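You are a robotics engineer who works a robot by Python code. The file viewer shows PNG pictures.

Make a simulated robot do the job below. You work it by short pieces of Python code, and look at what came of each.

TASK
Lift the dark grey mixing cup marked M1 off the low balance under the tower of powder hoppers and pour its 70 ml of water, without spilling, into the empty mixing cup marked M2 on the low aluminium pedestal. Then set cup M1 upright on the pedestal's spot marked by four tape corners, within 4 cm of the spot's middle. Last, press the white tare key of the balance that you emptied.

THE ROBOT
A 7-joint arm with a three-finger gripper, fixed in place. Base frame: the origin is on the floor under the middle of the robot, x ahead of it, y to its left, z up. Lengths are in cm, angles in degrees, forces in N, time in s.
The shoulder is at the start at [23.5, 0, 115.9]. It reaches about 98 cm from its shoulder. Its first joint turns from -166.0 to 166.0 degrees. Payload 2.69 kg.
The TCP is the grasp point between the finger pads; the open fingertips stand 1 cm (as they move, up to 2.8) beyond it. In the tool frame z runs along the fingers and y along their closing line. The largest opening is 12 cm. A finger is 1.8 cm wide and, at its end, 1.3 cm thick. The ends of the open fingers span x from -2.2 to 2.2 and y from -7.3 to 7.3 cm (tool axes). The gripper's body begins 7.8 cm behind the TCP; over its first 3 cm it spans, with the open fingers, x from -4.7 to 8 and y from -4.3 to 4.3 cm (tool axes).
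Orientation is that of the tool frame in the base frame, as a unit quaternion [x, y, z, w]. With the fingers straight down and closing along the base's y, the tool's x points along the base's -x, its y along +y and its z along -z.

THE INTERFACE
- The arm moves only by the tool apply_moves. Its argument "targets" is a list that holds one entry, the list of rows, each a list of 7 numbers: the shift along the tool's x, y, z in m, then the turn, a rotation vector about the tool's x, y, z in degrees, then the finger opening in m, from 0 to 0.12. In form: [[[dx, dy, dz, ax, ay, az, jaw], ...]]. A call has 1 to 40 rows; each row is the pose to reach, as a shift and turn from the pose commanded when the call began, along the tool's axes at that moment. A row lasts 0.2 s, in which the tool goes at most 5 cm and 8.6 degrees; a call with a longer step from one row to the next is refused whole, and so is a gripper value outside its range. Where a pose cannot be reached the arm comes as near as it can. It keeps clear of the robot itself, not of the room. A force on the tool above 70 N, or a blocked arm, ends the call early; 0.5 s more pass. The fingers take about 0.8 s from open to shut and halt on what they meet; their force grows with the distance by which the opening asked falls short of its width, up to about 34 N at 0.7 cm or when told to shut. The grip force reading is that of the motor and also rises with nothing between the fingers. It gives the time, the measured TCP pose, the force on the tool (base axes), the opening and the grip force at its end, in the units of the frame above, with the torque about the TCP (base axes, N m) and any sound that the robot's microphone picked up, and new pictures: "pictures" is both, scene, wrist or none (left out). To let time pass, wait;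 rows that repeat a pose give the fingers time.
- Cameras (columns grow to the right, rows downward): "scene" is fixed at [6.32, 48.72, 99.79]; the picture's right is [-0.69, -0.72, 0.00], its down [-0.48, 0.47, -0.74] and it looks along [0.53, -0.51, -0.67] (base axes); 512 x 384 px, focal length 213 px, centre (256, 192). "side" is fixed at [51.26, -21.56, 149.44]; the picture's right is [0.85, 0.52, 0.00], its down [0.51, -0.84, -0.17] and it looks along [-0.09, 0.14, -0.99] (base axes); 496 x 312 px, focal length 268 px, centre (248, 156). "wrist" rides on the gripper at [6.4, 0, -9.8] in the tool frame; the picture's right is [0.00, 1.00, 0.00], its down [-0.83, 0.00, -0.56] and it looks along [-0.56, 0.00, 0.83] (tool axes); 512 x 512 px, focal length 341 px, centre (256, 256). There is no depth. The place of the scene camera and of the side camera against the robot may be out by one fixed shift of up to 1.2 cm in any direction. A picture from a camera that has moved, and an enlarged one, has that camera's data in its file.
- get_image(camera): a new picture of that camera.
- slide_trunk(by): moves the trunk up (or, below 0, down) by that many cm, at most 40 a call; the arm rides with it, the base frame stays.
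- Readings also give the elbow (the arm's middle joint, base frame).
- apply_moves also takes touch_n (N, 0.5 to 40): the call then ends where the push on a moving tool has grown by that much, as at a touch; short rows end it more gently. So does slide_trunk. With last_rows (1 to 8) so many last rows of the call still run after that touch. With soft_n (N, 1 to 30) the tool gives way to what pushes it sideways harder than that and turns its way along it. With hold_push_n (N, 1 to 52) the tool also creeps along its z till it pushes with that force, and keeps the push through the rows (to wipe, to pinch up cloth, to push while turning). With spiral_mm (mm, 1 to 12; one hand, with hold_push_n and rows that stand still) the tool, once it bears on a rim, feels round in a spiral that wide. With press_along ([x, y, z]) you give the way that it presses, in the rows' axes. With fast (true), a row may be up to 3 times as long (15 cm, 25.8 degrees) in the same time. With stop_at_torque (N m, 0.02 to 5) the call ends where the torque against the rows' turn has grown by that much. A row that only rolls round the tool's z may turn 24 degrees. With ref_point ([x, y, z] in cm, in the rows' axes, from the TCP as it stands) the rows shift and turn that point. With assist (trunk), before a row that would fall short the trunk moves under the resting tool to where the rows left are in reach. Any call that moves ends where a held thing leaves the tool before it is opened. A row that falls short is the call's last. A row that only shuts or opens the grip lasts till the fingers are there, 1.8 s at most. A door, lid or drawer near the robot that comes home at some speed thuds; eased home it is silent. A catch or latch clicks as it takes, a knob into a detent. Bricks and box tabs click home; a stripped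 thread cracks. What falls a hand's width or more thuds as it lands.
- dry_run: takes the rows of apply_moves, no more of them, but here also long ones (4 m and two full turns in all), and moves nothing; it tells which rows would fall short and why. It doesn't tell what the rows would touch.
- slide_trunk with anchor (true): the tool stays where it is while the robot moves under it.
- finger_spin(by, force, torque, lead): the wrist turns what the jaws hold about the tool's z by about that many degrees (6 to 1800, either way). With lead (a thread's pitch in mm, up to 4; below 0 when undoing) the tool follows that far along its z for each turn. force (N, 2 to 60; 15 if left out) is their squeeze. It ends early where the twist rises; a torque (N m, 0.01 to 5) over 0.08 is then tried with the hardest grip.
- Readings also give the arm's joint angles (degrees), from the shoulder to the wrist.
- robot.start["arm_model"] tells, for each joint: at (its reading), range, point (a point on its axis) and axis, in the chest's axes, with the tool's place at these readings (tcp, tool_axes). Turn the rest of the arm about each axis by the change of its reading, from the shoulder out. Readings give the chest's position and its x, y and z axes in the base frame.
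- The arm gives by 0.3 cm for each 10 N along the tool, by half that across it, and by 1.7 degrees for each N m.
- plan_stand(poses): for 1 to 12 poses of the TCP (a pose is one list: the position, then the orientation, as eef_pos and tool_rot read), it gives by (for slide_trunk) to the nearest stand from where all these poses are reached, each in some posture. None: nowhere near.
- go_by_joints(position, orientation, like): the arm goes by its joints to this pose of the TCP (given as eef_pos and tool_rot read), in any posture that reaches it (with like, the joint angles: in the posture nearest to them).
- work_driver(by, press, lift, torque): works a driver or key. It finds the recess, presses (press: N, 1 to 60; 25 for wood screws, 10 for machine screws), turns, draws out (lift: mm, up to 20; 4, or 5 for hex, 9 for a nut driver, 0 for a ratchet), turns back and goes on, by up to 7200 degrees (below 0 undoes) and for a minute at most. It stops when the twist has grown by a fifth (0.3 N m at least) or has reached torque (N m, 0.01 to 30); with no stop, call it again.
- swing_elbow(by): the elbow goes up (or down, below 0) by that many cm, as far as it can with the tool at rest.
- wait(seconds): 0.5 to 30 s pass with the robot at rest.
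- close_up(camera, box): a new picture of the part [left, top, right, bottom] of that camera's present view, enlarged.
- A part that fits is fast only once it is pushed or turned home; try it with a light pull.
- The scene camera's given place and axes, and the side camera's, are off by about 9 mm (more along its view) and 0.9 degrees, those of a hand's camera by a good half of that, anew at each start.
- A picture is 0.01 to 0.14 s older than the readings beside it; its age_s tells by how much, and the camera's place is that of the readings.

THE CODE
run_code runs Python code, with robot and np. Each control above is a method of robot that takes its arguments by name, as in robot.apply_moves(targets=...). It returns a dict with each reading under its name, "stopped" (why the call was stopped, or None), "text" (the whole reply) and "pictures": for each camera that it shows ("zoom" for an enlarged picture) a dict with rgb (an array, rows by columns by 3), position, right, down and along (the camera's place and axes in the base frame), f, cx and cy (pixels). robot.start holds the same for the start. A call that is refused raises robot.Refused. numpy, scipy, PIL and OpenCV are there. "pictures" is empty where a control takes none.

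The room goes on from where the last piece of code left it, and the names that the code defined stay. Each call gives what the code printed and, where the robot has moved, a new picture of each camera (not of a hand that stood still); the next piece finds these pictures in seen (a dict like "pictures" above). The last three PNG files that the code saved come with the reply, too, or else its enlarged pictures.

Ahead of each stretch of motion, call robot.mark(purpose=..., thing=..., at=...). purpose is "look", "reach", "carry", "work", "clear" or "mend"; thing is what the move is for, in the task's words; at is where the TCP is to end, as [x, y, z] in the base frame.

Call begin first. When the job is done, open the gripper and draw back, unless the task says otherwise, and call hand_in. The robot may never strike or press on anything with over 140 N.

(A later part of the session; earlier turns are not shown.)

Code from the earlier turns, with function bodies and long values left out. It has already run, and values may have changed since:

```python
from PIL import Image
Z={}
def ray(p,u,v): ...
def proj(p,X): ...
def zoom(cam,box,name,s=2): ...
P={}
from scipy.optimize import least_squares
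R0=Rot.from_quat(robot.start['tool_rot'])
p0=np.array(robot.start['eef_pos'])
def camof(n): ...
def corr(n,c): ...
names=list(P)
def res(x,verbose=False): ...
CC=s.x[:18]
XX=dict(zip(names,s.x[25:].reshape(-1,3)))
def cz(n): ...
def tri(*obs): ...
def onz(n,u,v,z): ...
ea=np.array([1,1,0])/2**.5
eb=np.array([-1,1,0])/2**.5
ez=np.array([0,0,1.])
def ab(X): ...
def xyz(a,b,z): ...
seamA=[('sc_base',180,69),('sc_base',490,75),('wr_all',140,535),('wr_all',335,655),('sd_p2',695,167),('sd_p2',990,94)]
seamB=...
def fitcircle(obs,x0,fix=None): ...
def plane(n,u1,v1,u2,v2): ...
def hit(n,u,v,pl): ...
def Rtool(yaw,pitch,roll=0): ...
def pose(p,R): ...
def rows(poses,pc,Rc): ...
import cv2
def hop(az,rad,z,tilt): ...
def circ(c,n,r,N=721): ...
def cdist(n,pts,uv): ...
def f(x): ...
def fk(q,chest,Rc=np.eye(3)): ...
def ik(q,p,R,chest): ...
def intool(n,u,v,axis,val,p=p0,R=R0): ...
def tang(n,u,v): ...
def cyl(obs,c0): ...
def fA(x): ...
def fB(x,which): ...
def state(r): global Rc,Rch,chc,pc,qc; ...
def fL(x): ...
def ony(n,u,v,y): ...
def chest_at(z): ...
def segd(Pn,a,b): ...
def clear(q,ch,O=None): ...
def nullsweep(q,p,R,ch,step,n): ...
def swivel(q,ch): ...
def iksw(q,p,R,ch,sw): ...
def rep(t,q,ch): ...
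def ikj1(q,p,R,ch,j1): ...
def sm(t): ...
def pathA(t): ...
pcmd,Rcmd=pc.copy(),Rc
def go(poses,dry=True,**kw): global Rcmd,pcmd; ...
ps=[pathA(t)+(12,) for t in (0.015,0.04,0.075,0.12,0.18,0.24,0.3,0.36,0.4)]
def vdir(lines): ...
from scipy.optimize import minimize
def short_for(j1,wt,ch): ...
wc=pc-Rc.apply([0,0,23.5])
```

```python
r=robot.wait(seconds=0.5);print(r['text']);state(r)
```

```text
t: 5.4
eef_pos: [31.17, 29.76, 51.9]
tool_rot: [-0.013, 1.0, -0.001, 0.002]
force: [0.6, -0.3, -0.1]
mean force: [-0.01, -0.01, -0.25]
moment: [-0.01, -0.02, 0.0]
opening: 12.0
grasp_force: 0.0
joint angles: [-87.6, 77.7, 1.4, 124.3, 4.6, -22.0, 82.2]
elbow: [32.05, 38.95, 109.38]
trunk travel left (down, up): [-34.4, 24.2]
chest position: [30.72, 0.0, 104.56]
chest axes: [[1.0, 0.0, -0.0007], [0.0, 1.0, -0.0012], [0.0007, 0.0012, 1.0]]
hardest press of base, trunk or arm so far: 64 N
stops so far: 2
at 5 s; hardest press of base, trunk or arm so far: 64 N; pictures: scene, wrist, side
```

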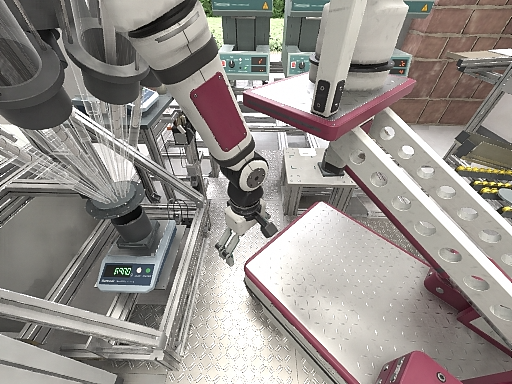

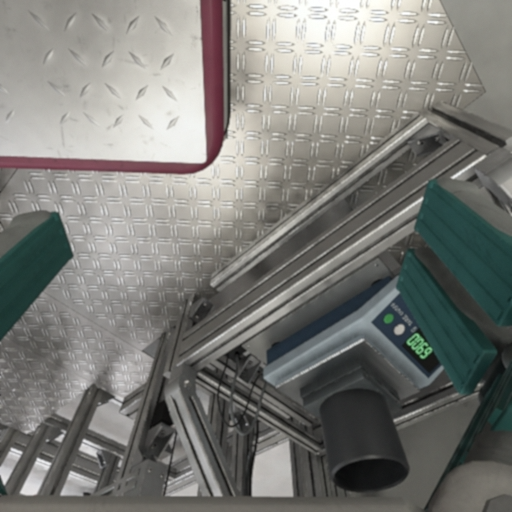

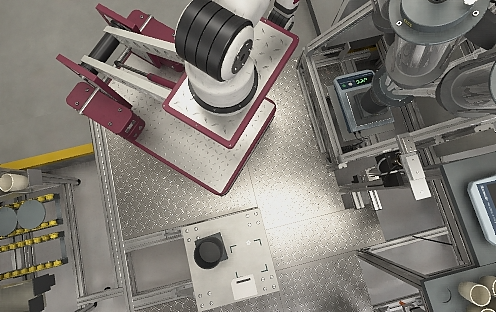

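```python
R1=Rtool(30,25);w1=np.array([36,27,56.5]);p1=w1+R1.apply([0,0,23.5])
q1=ikj1([-86,108,-5,103,40,-70,30],p1,R1,chc,-86.5);rep('T',q1,chc);print(p1,ab(p1))
print([float(clear(qc+(q1-qc)*t,chc)) for t in np.linspace(0,1,11)])
print([ab(fk(qc+(q1-qc)*t,chc)[0]).round().tolist() for t in np.linspace(0,1,6)])
def goj(p,R,q):
    global pcmd,Rcmd
    r=robot.go_by_joints(position=[float(v) for v in p],orientation=[float(v) for v in R.as_quat()],like=[float(v) for v in q]);print(r['text']);state(r)
    if r['stopped']: pcmd,Rcmd=pc.copy(),Rc
    else: pcmd,Rcmd=np.array(p,float),R
    rep('now',qc,chc);print('err',(pc-pcmd).round(2),(Rc*Rcmd.inv()).as_rotvec(degrees=True).round(2))
    return r
assert q1[1]<114 and q1[5]<0 and clear(q1,chc)>6
robot.mark(purpose='mend',thing='elbow clear of the powder hoppers, hand toward mixing cup M1',at=p1.round(1).tolist())
try: r=goj(p1,R1,q1)
except robot.Refused as e: print('refused',e)
```

```text
T [-87. 106.  -5.  96.  49. -74.  22.] sw 10.5 elb [33. 36. 90.] wr [36. 27. 57.] 6.7 25.5
[54.44481083 37.6491165  46.56847085] [ 65.12 -11.88  46.57]
[-1.9, -1.2, -0.3, 0.2, 1.1, 2.0, 2.9, 3.8, 4.7, 5.7, 6.7]
[[43.0, -1.0, 52.0], [49.0, -1.0, 49.0], [54.0, -2.0, 46.0], [59.0, -5.0, 45.0], [63.0, -8.0, 45.0], [65.0, -12.0, 47.0]]
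t: 8.1
eef_pos: [54.29, 37.68, 46.57]
tool_rot: [-0.219, 0.815, 0.137, 0.518]
force: [0.3, -0.6, 0.5]
moment: [0.02, 0.03, -0.02]
opening: 12.0
grasp_force: 0.0
joint angles: [-85.5, 105.8, -4.7, 96.1, 48.5, -74.7, 21.4]
elbow: [34.03, 36.39, 90.36]
trunk travel left (down, up): [-34.4, 24.2]
chest position: [30.57, 0.18, 104.66]
chest axes: [[1.0, 0.0, -0.0008], [0.0, 1.0, -0.0011], [0.0008, 0.0011, 1.0]]
hardest press of base, trunk or arm so far: 64 N
stops so far: 2
now [-86. 106.  -5.  96.  48. -75.  21.] sw 9.2 elb [34. 37. 90.] wr [36. 27. 57.] 6.1 25.7
err [-0.15  0.03  0.  ] [-0.27  0.05 -0.05]
at 8 s; hardest press of base, trunk or arm so far: 64 N; pictures: scene, wrist, side
```

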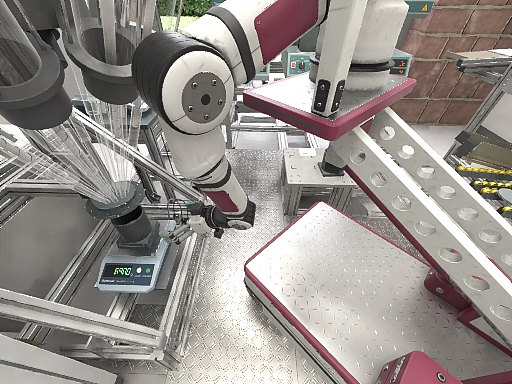

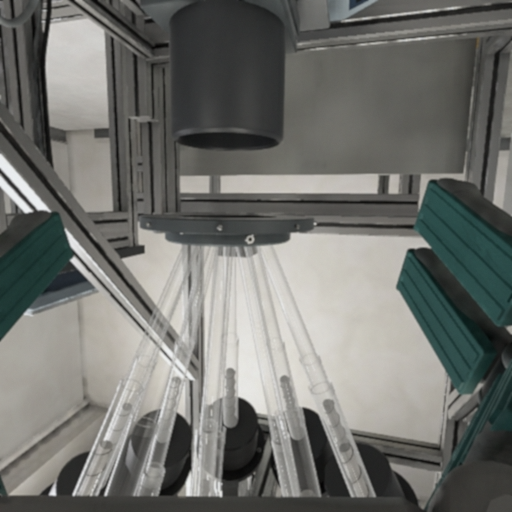

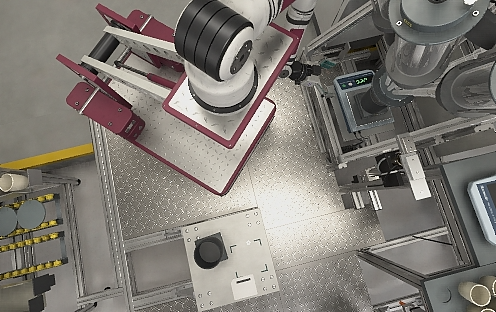

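```python
zoom('wrist',[100,0,360,260],'wr_c1')
zoom('scene',[130,170,270,275],'sc_g1')
def ov(n,curves,name=None):
    im=Z[n]['rgb'].copy()
    for c in curves: cv2.polylines(im,[(proj(cz(n),c)*16).astype(np.int32)],False,(255,0,0),1,cv2.LINE_AA,4)
    Image.fromarray(im).save((name or 'ov_'+n)+'.png')
C1=np.array([76.85,47.8,0])
ov('wr_c1',[circ(C1+ez*39.4,ez,5.5),circ(C1+ez*29.2,ez,5.5),circ(C1+ez*47.2,ez,9.1)])
def handcurves(p,R):
    T=lambda a:p+R.apply(np.array(a,float))
    return [T([[2.2,6,.5],[-2.2,6,.5],[-2.2,6,-4.3],[2.2,6,-4.3],[2.2,6,.5]]),T([[.9,-6,.5],[-.9,-6,.5],[-.9,-6,-4.3],[.9,-6,-4.3],[.9,-6,.5]]),T([[0,0,0],[0,0,-23.5]]),T(circ(np.array([6.4,0,-9.8]),np.array([0,1.,0]),.5)),T([[9.2,1.5,-11.4],[9.2,-1.5,-11.4]])]
ov('sc_g1',handcurves(pc,Rc)+[np.array([xyz(a,b,21.3) for b in (-40,15)]) for a in (66.5,70.5)])
```

```text
at 8 s; hardest press of base, trunk or arm so far: 64 N; pictures: sc_g1.png, ov_wr_c1.png, ov_sc_g1.png
```

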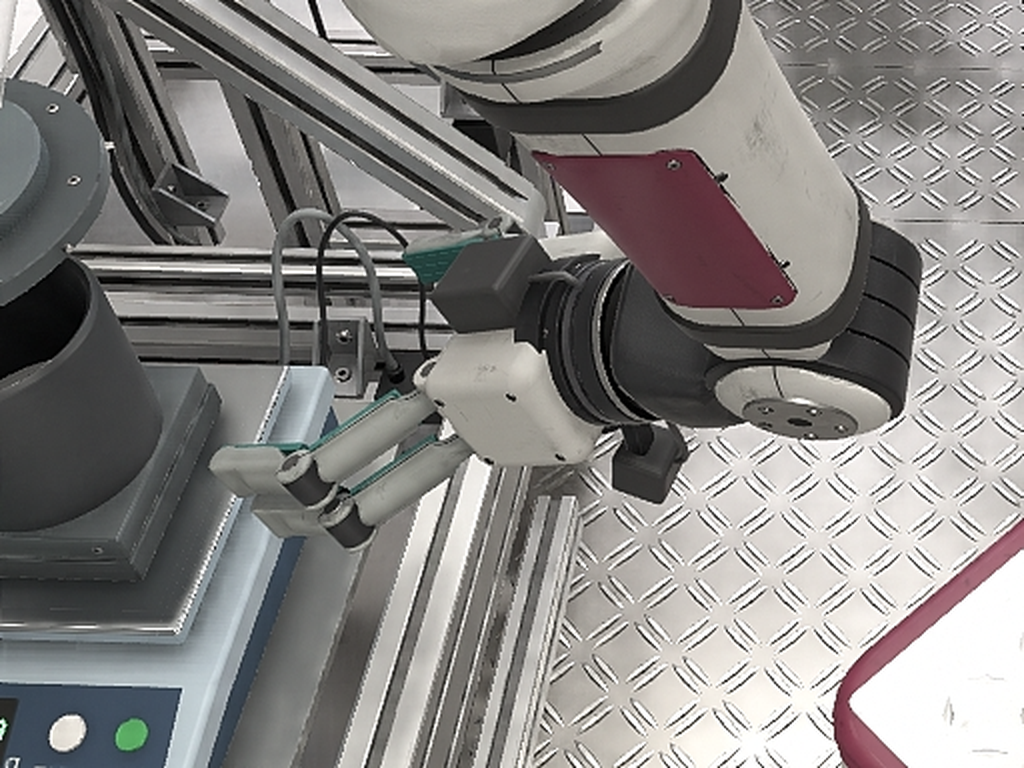

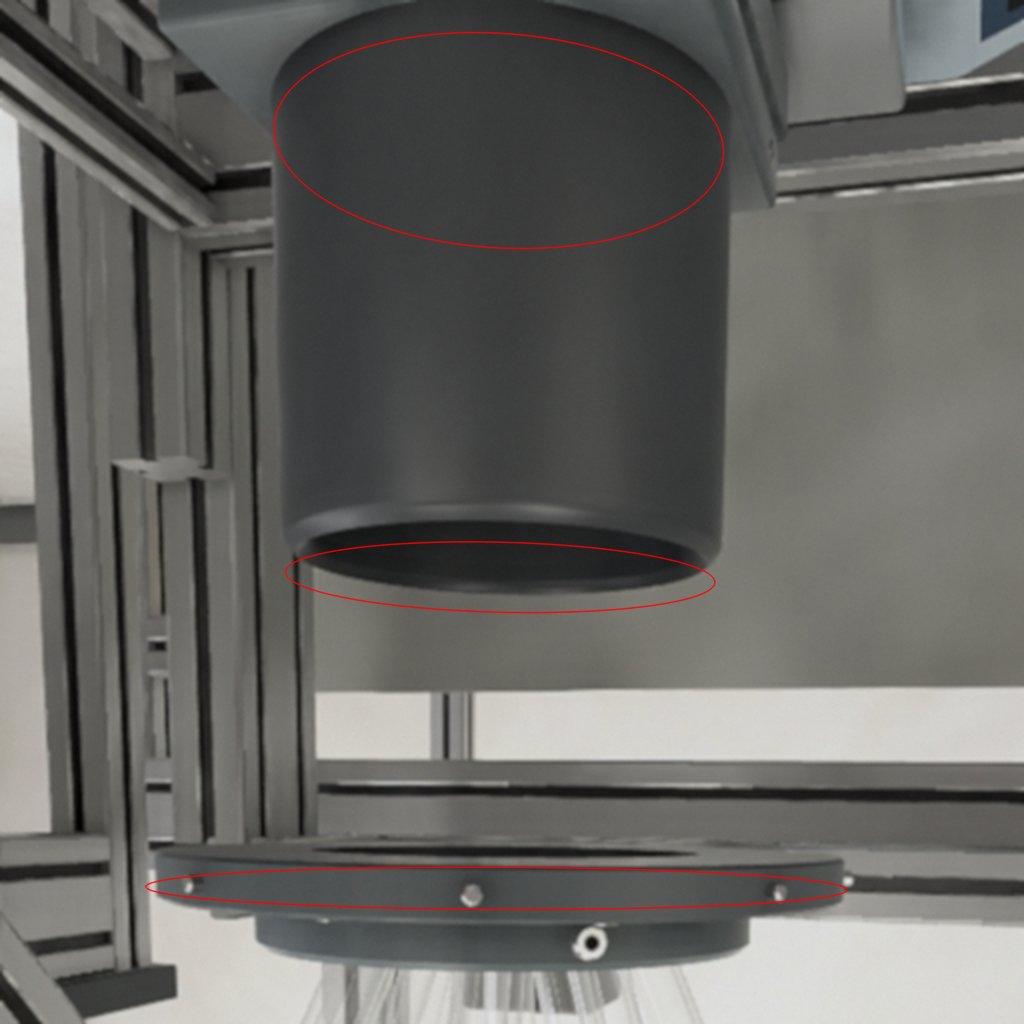

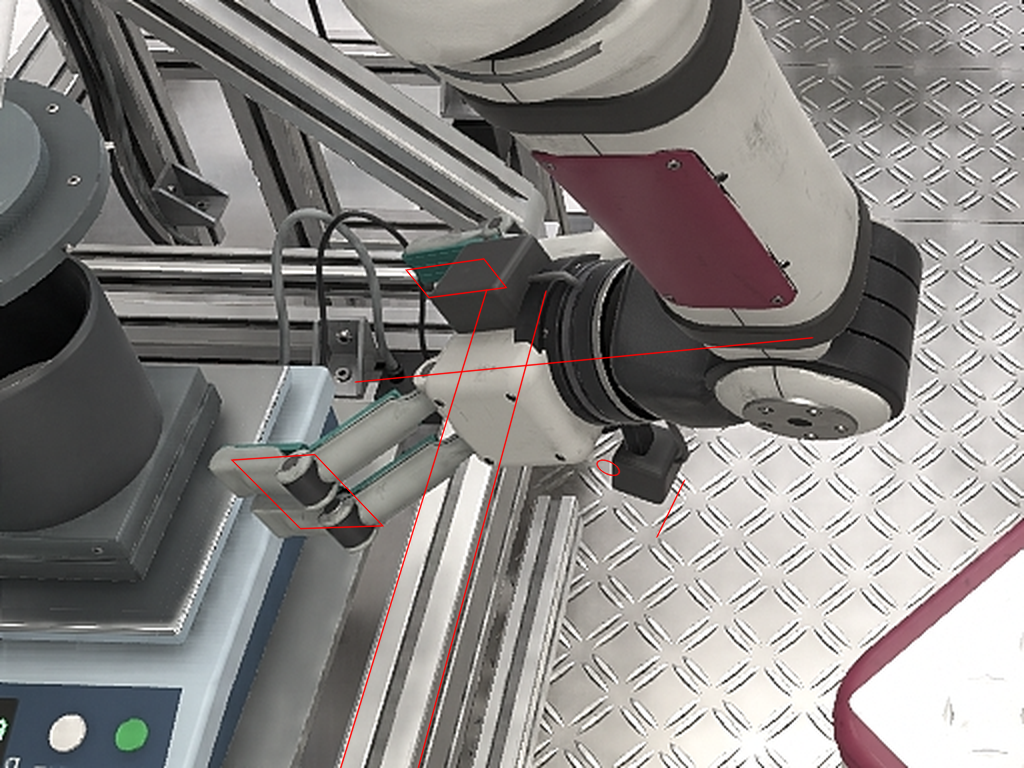

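```python
P['panFL'].append(('wr_c1',904,107));P['footFL'].append(('wr_c1',775,205));P['footBR'].append(('wr_c1',160,25));P['panelTL'].append(('wr_c1',980,40));P['knob'].append(('wr_c1',591,943))
pH1,RH1=pc.copy(),Rc
EXTRA=[]
def res2(x,verbose=False):
    r=list(res(x,verbose));c=x[:18];fa,fb=x[21:23]
    def oz(n,u,v):
        o,d=ray(corr(n,c),u,v);return o+d*(0.1-o[2])/d[2]
    for S,e1,e2 in ((seamA,eb,ea),(seamB,ea,eb)):
        X=np.array([oz(*o) for o in S]);A=np.c_[np.ones(len(X)),X@e2];y=X@e1
        r.extend((y-A@np.linalg.lstsq(A,y,rcond=None)[0])/0.25)
    for n,p,R,t,uv,s in [('sc_g1',pH1,RH1,[-2.2,fa,fb],(222,447),4),('sc_g1',pH1,RH1,[-.9,-7,0],(403,256),8),('sc_g',p0,R0,[2.2,fa,fb],(386,663),8)]:
        e=proj(corr(n,c),p+R.apply(t))-uv;r.extend(e/s)
        if verbose:print(n,e.round(1))
    return np.array(r)
def runBA():
    global CC,XX,names
    names=list(P);X0=np.array([tri(*P[k])[0] for k in names])
    s=least_squares(res2,np.r_[CC,[37.7,25,25,6,.4,26.7,25.7],X0.ravel()]);res2(s.x,True)
    print(s.cost,s.x[:18].reshape(3,6).round(2),s.x[18:25].round(2))
    CC=s.x[:18];XX=dict(zip(names,s.x[25:].reshape(-1,3)))
    for k in names: print(k,XX[k].round(2),ab(XX[k]))
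runBA()
print('pad',[intool('wr_all',u,v,0,x) for u,v,x in [(118,425,.9),(148,512,-.9),(0,680,-.9)]])
```

```text
sc_b2 563 412 [-7.23298859 -2.10219042]
sd_b2 356 265 [-5.29550965  0.96261562]
wr_b2 309 473 [0.47996866 3.26894337]
sd_base 539 120 [ 2.37178114 -6.50967522]
sc_base 765 78 [ 4.30037916 -6.54704123]
sc_g1 [-1. -3.]
sc_g1 [ 17.4 -13.6]
sc_g [-0.5  3.3]
52.01896636990847 [[-0.94  1.07  0.47 -0.71 -0.01 -0.46]
 [-0.05 -0.33  0.95  0.04 -0.23  0.34]
 [ 0.13 -0.12  0.58 -0.    0.54 -0.26]] [37.65 25.   24.63  5.77  0.93 26.25 24.92]
tare [64.39 54.3  22.63] [83.93 -7.13 22.63]
onoff [62.08 52.   22.59] [80.67 -7.12 22.59]
panFR [64.18 47.86 24.92] [ 79.22 -11.54  24.92]
panFL [76.89 60.53 24.88] [ 97.17 -11.56  24.88]
panBR [76.76 35.23 24.94] [ 79.19 -29.36  24.94]
panelTR [62.31 49.08 23.24] [78.76 -9.36 23.24]
panelBR [57.25 53.94 20.72] [78.62 -2.34 20.72]
panelTL [76.06 62.6  22.9 ] [98.04 -9.52 22.9 ]
footFR [68.44 47.73 28.54] [ 82.15 -14.65  28.54]
footFL [76.84 55.99 28.49] [ 93.92 -14.74  28.49]
footBR [76.71 39.62 28.57] [ 82.25 -26.22  28.57]
screwFR [56.38 50.64 16.19] [75.67 -4.05 16.19]
screwBR [76.49 30.3  16.43] [ 75.51 -32.66  16.43]
knob [70.81 46.98 47.91] [ 83.29 -16.85  47.91]
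ped0 [ 56.19 -24.12  26.27] [ 22.68 -56.79  26.27]
ped1 [ 53.36 -26.88  26.26] [ 18.73 -56.74  26.26]
ped2 [ 58.98 -26.96  26.26] [ 22.64 -60.77  26.26]
ped3 [ 56.19 -29.72  26.26] [ 18.71 -60.75  26.26]
ped4 [ 33.93 -46.19  26.24] [ -8.67 -56.66  26.24]
ped5 [ 36.73 -43.42  26.24] [ -4.73 -56.67  26.24]
ped6 [ 36.73 -49.04  26.24] [ -8.7  -60.65  26.24]
ped7 [ 39.52 -46.23  26.25] [ -4.74 -60.64  26.25]
ped8 [ 78.32 -46.33  26.25] [ 22.62 -88.14  26.25]
ped9 [ 75.51 -49.1   26.24] [ 18.68 -88.11  26.24]
ped10 [ 75.52 -43.48  26.25] [ 22.65 -84.15  26.25]
ped11 [ 72.7  -46.27  26.25] [ 18.69 -84.12  26.25]
ped12 [ 59.64 -36.48  26.26] [ 16.37 -67.96  26.26]
ped13 [ 63.19 -32.41  26.24] [ 21.76 -67.6   26.24]
ped14 [ 53.49 -42.05  26.24] [  8.09 -67.56  26.24]
ped15 [ 72.79 -42.09  26.23] [ 21.71 -81.23  26.23]
pad [array([ 0.9, -6.5,  1. ]), array([-0.9, -6.5,  1.1]), array([-0.9, -6.8, -3. ])]
at 8 s; hardest press of base, trunk or arm so far: 64 N; pictures: none, as the robot has not moved
```

```python
q=qc
for dz in (-5,-10,-15):
    ch=chest_at(chc[2]+dz);q=ikj1(q,pc+ez*dz,Rc,ch,-85);rep('sim',q,ch)
assert clear(q,ch)>5
robot.mark(purpose='reach',thing='mixing cup M1',at=(pc-ez*15).round(1).tolist())
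r=robot.slide_trunk(by=-15);print(r['text']);state(r);rep('now',qc,chc)
RG=Rtool(45,18)
ppre=xyz(77,-20.45,35.2);pg=xyz(88.6,-20.45,34.0)
qpre=ikj1(qc,ppre,RG,chc,-82);rep('pre',qpre,chc)
print([ab(fk(qc+(qpre-qc)*t,chc)[0]).round(1).tolist() for t in np.linspace(0,1,6)],[float(clear(qc+(qpre-qc)*t,chc)) for t in np.linspace(0,1,6)])
rep('grasp',ik(qpre,pg,RG,chc),chc)
```

```text
sim [-85. 106.  -1.  96.  49. -78.  18.] sw 1.8 elb [36. 36. 85.] wr [36. 27. 52.] 7.2 25.0
sim [-85. 106.   2.  96.  50. -80.  17.] sw -3.3 elb [38. 36. 80.] wr [36. 27. 47.] 8.9 24.2
sim [-85. 106.   4.  96.  50. -81.  16.] sw -7.1 elb [39. 36. 75.] wr [36. 27. 42.] 10.9 21.9
t: 10.5
eef_pos: [54.36, 37.69, 31.59]
tool_rot: [-0.219, 0.815, 0.138, 0.518]
force: [0.0, 0.4, 0.6]
moment: [0.01, -0.01, -0.04]
opening: 12.0
grasp_force: 0.1
joint angles: [-80.3, 106.1, 6.5, 97.0, 46.4, -85.0, 13.2]
elbow: [41.41, 36.17, 75.19]
trunk travel left (down, up): [-19.4, 39.2]
chest position: [35.82, 0.11, 89.56]
chest axes: [[1.0, 0.0, -0.001], [0.0, 1.0, -0.0011], [0.001, 0.0011, 1.0]]
hardest press of base, trunk or arm so far: 64 N
stops so far: 2
now [-80. 106.   6.  97.  46. -85.  13.] sw -12.7 elb [42. 36. 75.] wr [36. 27. 42.] 9.2 22.2
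pre [-82. 109. -21.  95.  32. -80.  31.] sw 38.9 elb [42. 35. 74.] wr [53. 24. 42.] 9.8 13.5
[[65.0, -11.9, 31.8], [67.5, -13.9, 32.1], [69.9, -15.8, 32.6], [72.3, -17.5, 33.3], [74.7, -19.0, 34.1], [77.0, -20.4, 35.2]] [9.2, 9.4, 9.5, 9.7, 9.7, 9.8]
grasp [-75. 110. -26.  75.  28. -64.  26.] sw 40.3 elb [47. 34. 73.] wr [61. 32. 41.] 7.6 4.7
at 11 s; hardest press of base, trunk or arm so far: 64 N; pictures: scene, wrist, side
```

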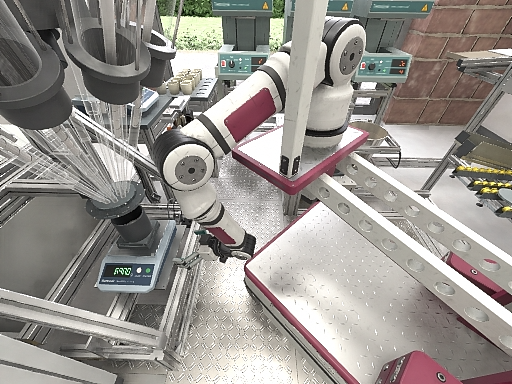

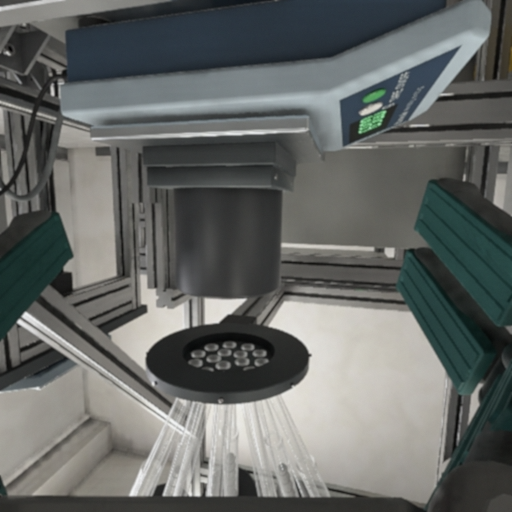

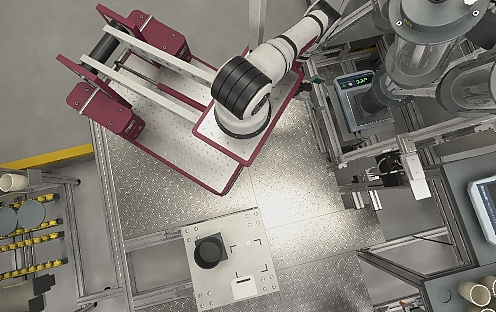

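```python
pH2,RH2=pc.copy(),Rc
zoom('wrist',[80,70,400,410],'wr_c2')
zoom('wrist',[130,110,320,215],'wr_c2b')
zoom('wrist',[325,55,425,155],'wr_k2')
```

```text
at 11 s; hardest press of base, trunk or arm so far: 64 N; pictures: wr_c2.png, wr_c2b.png, wr_k2.png
```

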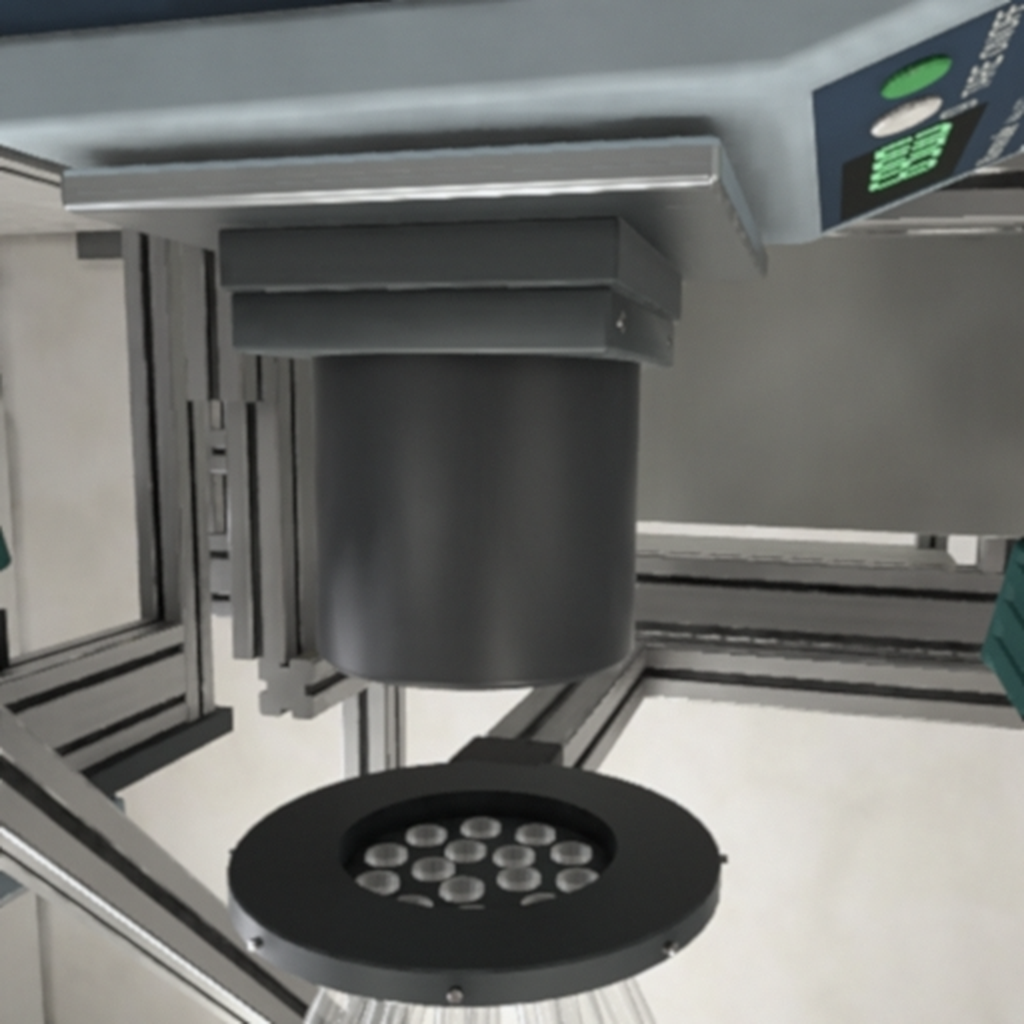

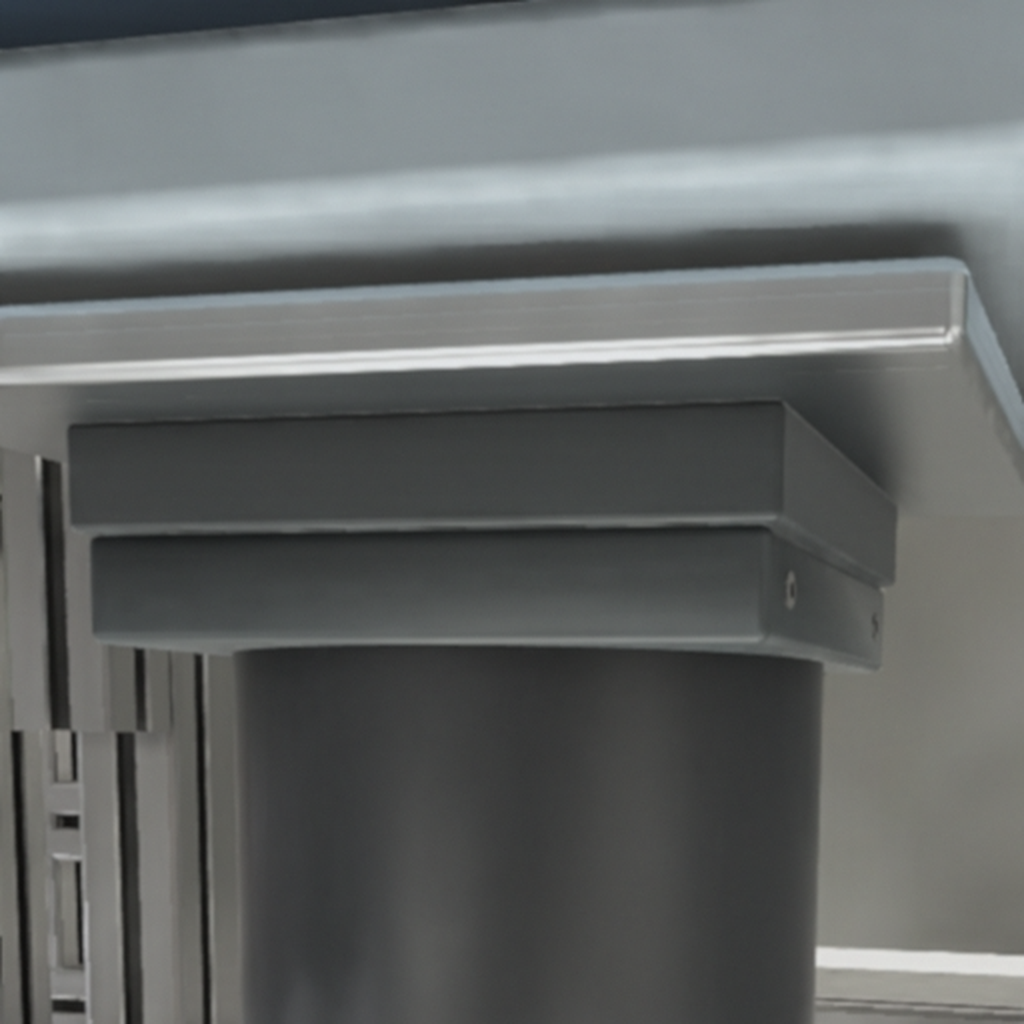

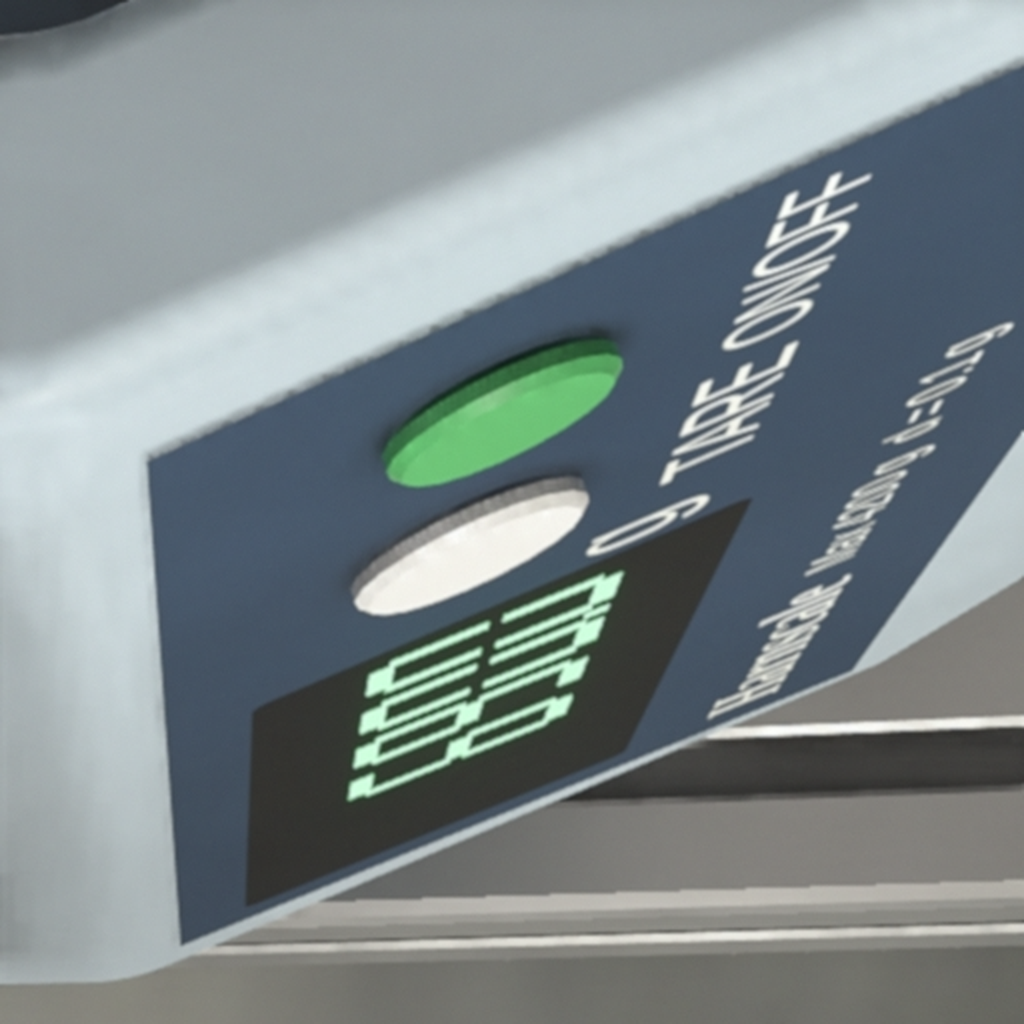

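```python
P['tare'].append(('wr_k2',473,556));P['onoff'].append(('wr_k2',505,422));P['panelTR'].append(('wr_k2',147,459));P['panelTL'].append(('wr_k2',181,946))
P['panFR'].append(('wr_c2',716,180));P['panBR'].append(('wr_c2',63,208));P['panFL'].append(('wr_c2',765,276))
P['footFR'].append(('wr_c2b',764,638));P['footFL'].append(('wr_c2b',880,668));P['footBR'].append(('wr_c2b',94,638))
_res2=res2
def res2(x,verbose=False):
    r=list(_res2(x,verbose));c=x[:18];fa,fb=x[21:23]
    for t,uv in (([.9,-fa,fb],(118,425)),([-.9,-fa,fb],(148,512))):
        e=proj(corr('wr_all',c),p0+R0.apply(t))-uv;r.extend(e/6)
        if verbose: print(e.round(1))
    return np.array(r)
runBA()
print(cyl([('wr_c1',272,130),('wr_c1',282,500),('wr_c1',732,150),('wr_c1',723,500),('wr_c2',313,370),('wr_c2',320,640),('wr_c2',640,380),('wr_c2',635,630),('wr_b2',364,490),('wr_b2',392,660),('wr_b2',585,450),('wr_b2',650,612),('sd_b2',405,272),('sd_b2',520,408)],np.array([77,47.8])))
```

```text
wr_c1 980 40 [4.12690165 3.58995235]
sc_b2 563 412 [-7.44596442 -2.10215927]
sd_b2 356 265 [-5.57185164  0.35050647]
sc_b2 360 402 [0.69494318 3.05727018]
wr_c2b 880 668 [-3.62103332  0.40853134]
wr_b2 309 473 [1.82857808 3.0596196 ]
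wr_c1 160 25 [ 4.67405184 -1.09392951]
wr_c2b 94 638 [-4.33188161  0.19637679]
sd_base 539 120 [ 3.08660701 -5.69067513]
sc_base 765 78 [ 5.56611092 -6.25172259]
sc_g1 [-2.4 -2.2]
sc_g1 [ 21.5 -19.3]
sc_g [-3.5  3.3]
[4.  1.8]
[3.6 3.1]
72.99038394461536 [[-1.25  1.26  0.3  -0.72  0.11 -0.58]
 [ 0.02 -0.2   0.8   0.14 -0.3   0.26]
 [ 0.44 -0.07  0.53  0.22  0.47 -0.25]] [37.58 25.16 24.32  6.17  0.96 26.1  24.74]
tare [64.27 54.58 22.41] [84.03 -6.85 22.41]
onoff [61.97 52.25 22.4 ] [80.77 -6.87 22.4 ]
panFR [64.04 48.12 24.76] [ 79.31 -11.26  24.76]
panFL [76.72 60.79 24.7 ] [ 97.23 -11.26  24.7 ]
panBR [76.66 35.52 24.75] [ 79.32 -29.09  24.75]
panelTR [62.27 49.29 23.04] [78.89 -9.18 23.04]
panelBR [57.08 54.17 20.62] [78.67 -2.05 20.62]
panelTL [75.56 62.67 23.  ] [97.74 -9.11 23.  ]
footFR [68.29 47.99 28.41] [ 82.22 -14.36  28.41]
footFL [76.6  56.26 28.35] [ 93.95 -14.38  28.35]
footBR [76.61 39.92 28.37] [ 82.4  -25.95  28.37]
screwFR [56.2  50.87 16.08] [75.71 -3.77 16.08]
screwBR [76.39 30.51 16.2 ] [ 75.59 -32.44  16.2 ]
knob [70.67 47.22 47.84] [ 83.36 -16.58  47.84]
ped0 [ 56.16 -24.06  26.11] [ 22.7  -56.72  26.11]
ped1 [ 53.33 -26.84  26.11] [ 18.74 -56.69  26.11]
ped2 [ 58.96 -26.9   26.11] [ 22.66 -60.71  26.11]
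ped3 [ 56.16 -29.68  26.11] [ 18.72 -60.7   26.11]
ped4 [ 33.88 -46.26  26.1 ] [ -8.76 -56.67  26.1 ]
ped5 [ 36.68 -43.48  26.1 ] [ -4.81 -56.68  26.1 ]
ped6 [ 36.68 -49.11  26.1 ] [ -8.79 -60.67  26.1 ]
ped7 [ 39.48 -46.29  26.1 ] [ -4.82 -60.65  26.1 ]
ped8 [ 78.34 -46.3   26.1 ] [ 22.65 -88.13  26.1 ]
ped9 [ 75.52 -49.08  26.1 ] [ 18.7  -88.11  26.1 ]
ped10 [ 75.53 -43.46  26.11] [ 22.68 -84.13  26.11]
ped11 [ 72.71 -46.26  26.1 ] [ 18.7  -84.12  26.1 ]
ped12 [ 59.62 -36.46  26.11] [ 16.38 -67.94  26.11]
ped13 [ 63.17 -32.37  26.09] [ 21.78 -67.56  26.09]
ped14 [ 53.47 -42.06  26.1 ] [  8.07 -67.55  26.1 ]
ped15 [ 72.8  -42.06  26.08] [ 21.74 -81.22  26.08]
(array([76.46, 47.97,  5.46]), array([ 0.11,  0.07,  0.01,  0.03, -0.11, -0.14, -0.12, -0.14, -0.01,
        0.18,  0.12, -0.03,  0.15, -0.08]))
at 11 s; hardest press of base, trunk or arm so far: 64 N; pictures: none, as the robot has not moved
```

```python
ppre=xyz(78.3,-20.15,34.2)
qpre=ikj1(qc,ppre,RG,chc,-83);rep('pre',qpre,chc)
robot.mark(purpose='reach',thing='mixing cup M1',at=ppre.round(1).tolist())
r=goj(ppre,RG,qpre)
pH3,RH3=pc.copy(),Rc
zoom('wrist',[0,0,512,512],'wr_c3')
C1=xyz(88.05,-20.15,0)
ov('wr_c3',[circ(C1+ez*38.6,ez,5.5),circ(C1+ez*28.4,ez,5.5),circ(C1+ez*46.3,ez,9.0)]+handcurves(pc,Rc)[:2])
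zoom('scene',[90,180,250,300],'sc_g3')
```

```text
pre [-83. 110. -22.  91.  33. -77.  32.] sw 41.3 elb [42. 35. 73.] wr [54. 25. 41.] 11.0 12.8
t: 12.1
eef_pos: [69.66, 41.01, 34.17]
tool_rot: [-0.308, 0.747, 0.225, 0.544]
force: [0.1, 0.1, 0.1]
moment: [0.0, 0.02, 0.01]
opening: 12.0
grasp_force: 0.1
joint angles: [-81.0, 109.4, -20.9, 91.6, 31.6, -78.0, 29.9]
elbow: [42.58, 35.08, 73.02]
trunk travel left (down, up): [-19.4, 39.2]
chest position: [35.9, 0.09, 89.67]
chest axes: [[1.0, 0.0, -0.0011], [0.0, 1.0, -0.0011], [0.0011, 0.0011, 1.0]]
hardest press of base, trunk or arm so far: 64 N
stops so far: 2
now [-81. 109. -21.  92.  32. -78.  30.] sw 38.4 elb [43. 35. 73.] wr [54. 25. 42.] 9.7 12.6
err [ 0.05 -0.11 -0.03] [ 0.15 -0.07 -0.14]
at 12 s; hardest press of base, trunk or arm so far: 64 N; pictures: scene, wrist, side, wr_c3.png, ov_wr_c3.png, sc_g3.png
```

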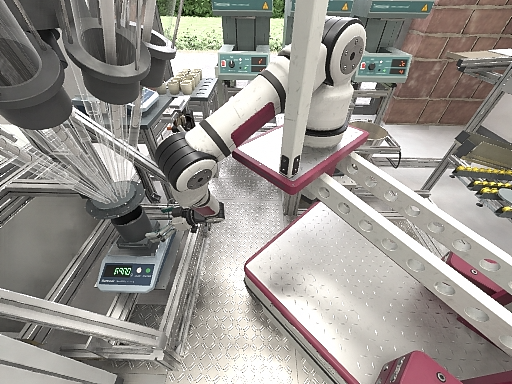

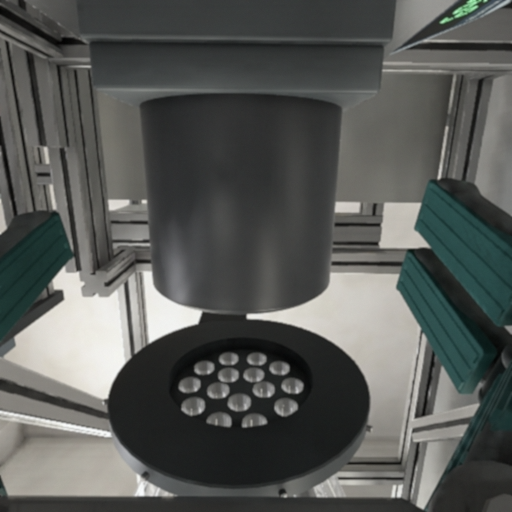

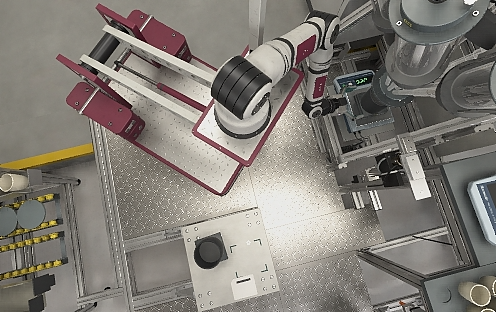

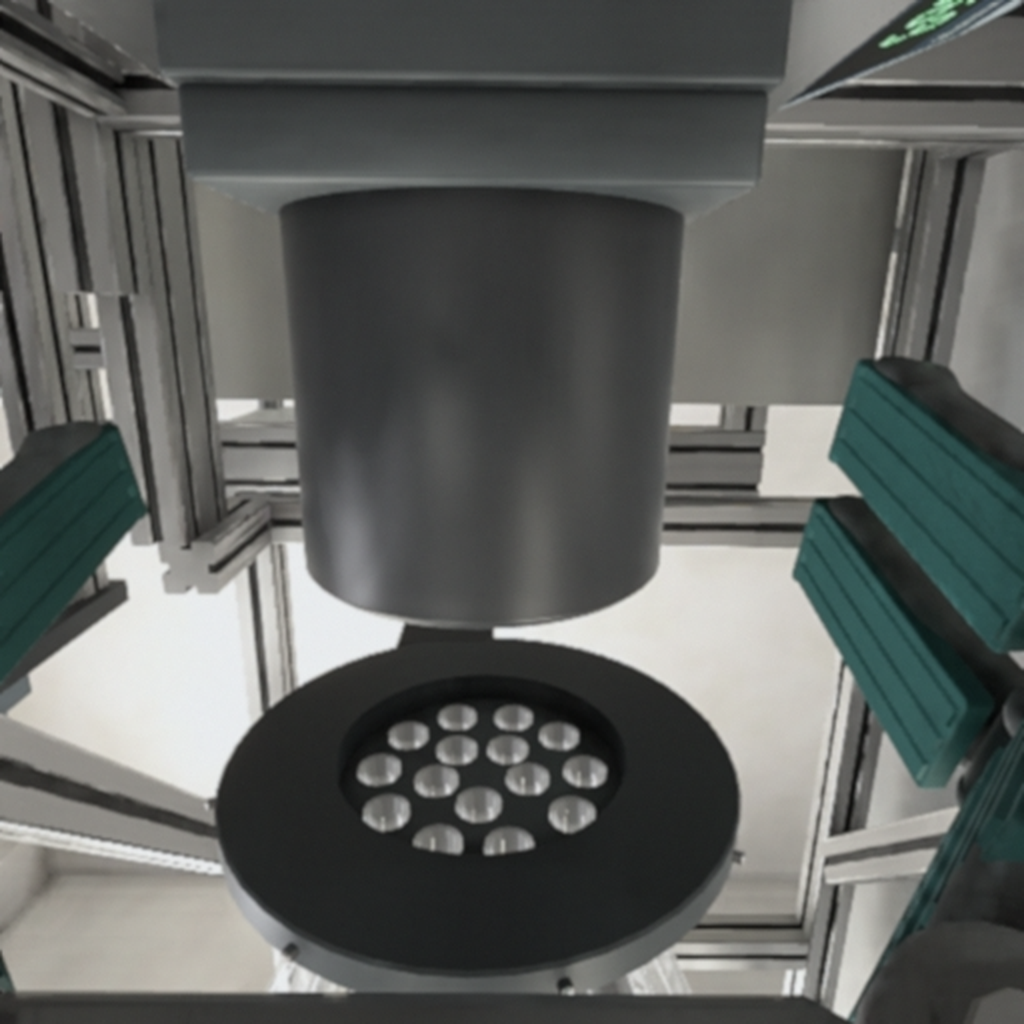

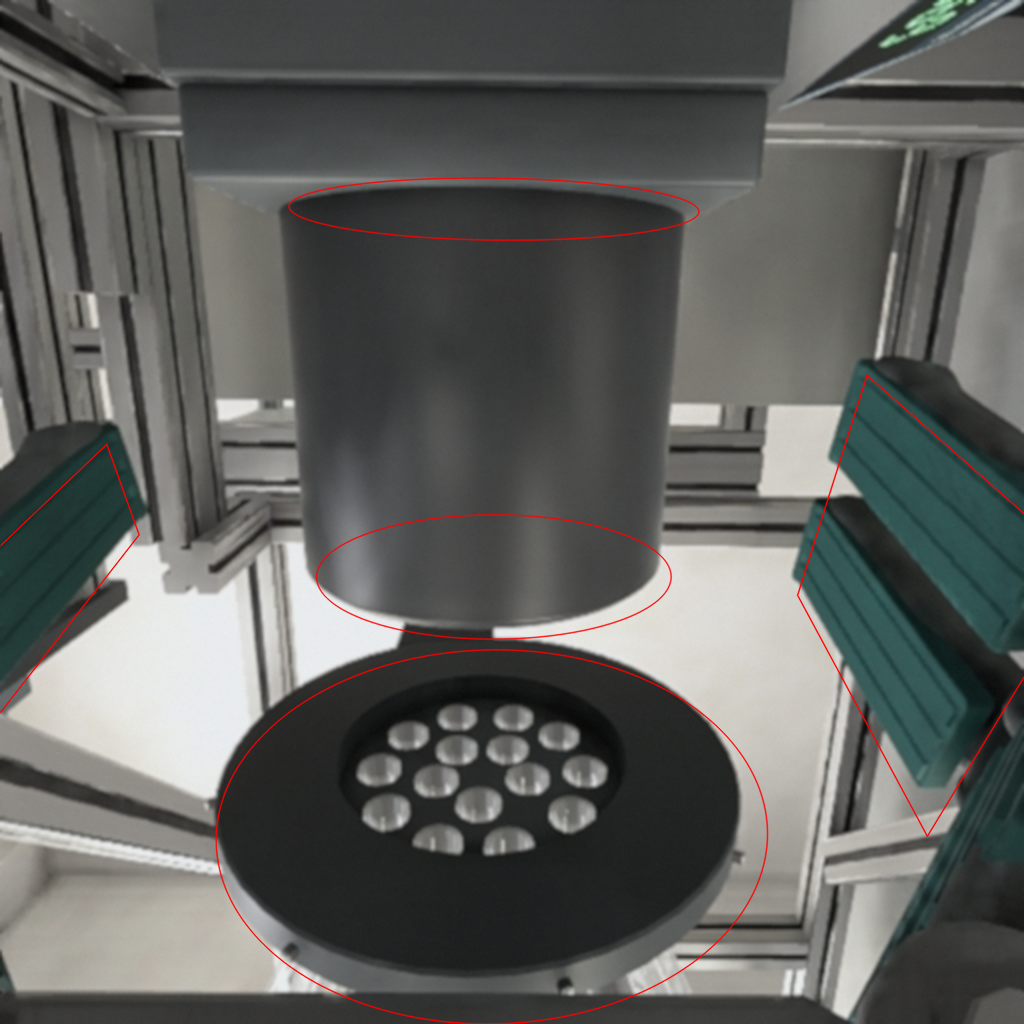

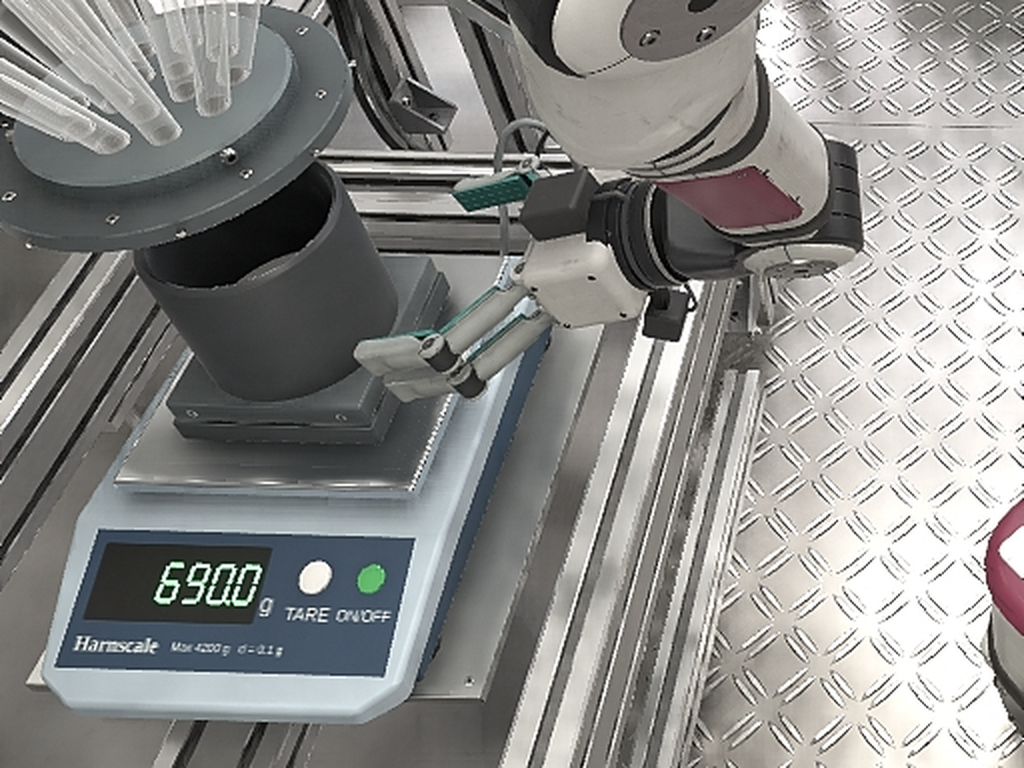

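```python
pg=xyz(88.8,-20.38,33.9)
ps=[(ppre+(pg-ppre)*sm(t)+eb*((pg-ppre)@eb)*(sm(2*t)-sm(t)),RG,12) for t in np.linspace(0,1,9)[1:]]+[(pg,RG,10.0)]
robot.mark(purpose='reach',thing='mixing cup M1',at=pg.round(1).tolist())
r=go(ps)
zoom('wrist',[0,0,512,512],'wr_c4')
zoom('scene',[90,180,250,300],'sc_g4')
pH4,RH4=pc.copy(),Rc
```

```text
t: 14.6
eef_pos: [77.27, 48.38, 33.92]
tool_rot: [-0.31, 0.748, 0.226, 0.542]
force: [-0.5, 0.6, 0.6]
moment: [0.0, -0.09, -0.12]
opening: 11.08
grasp_force: 33.7
joint angles: [-74.7, 109.8, -26.4, 74.4, 27.7, -63.5, 26.0]
elbow: [46.71, 34.1, 73.18]
joints allow a turn about the tool's z of: [210.0, -210.0]
trunk travel left (down, up): [-19.4, 39.2]
chest position: [35.91, 0.1, 89.65]
chest axes: [[1.0, 0.0, -0.0011], [0.0, 1.0, -0.0012], [0.0011, 0.0012, 1.0]]
hardest press of base, trunk or arm so far: 64 N
stops so far: 2
now [-75. 110. -26.  74.  28. -64.  26.] sw 39.9 elb [47. 34. 73.] wr [62. 33. 42.] 7.3 4.3
err [ 0.07 -0.    0.02] [0.01 0.15 0.11]
at 15 s; hardest press of base, trunk or arm so far: 64 N; pictures: scene, wrist, side, wr_c4.png, sc_g4.png
```

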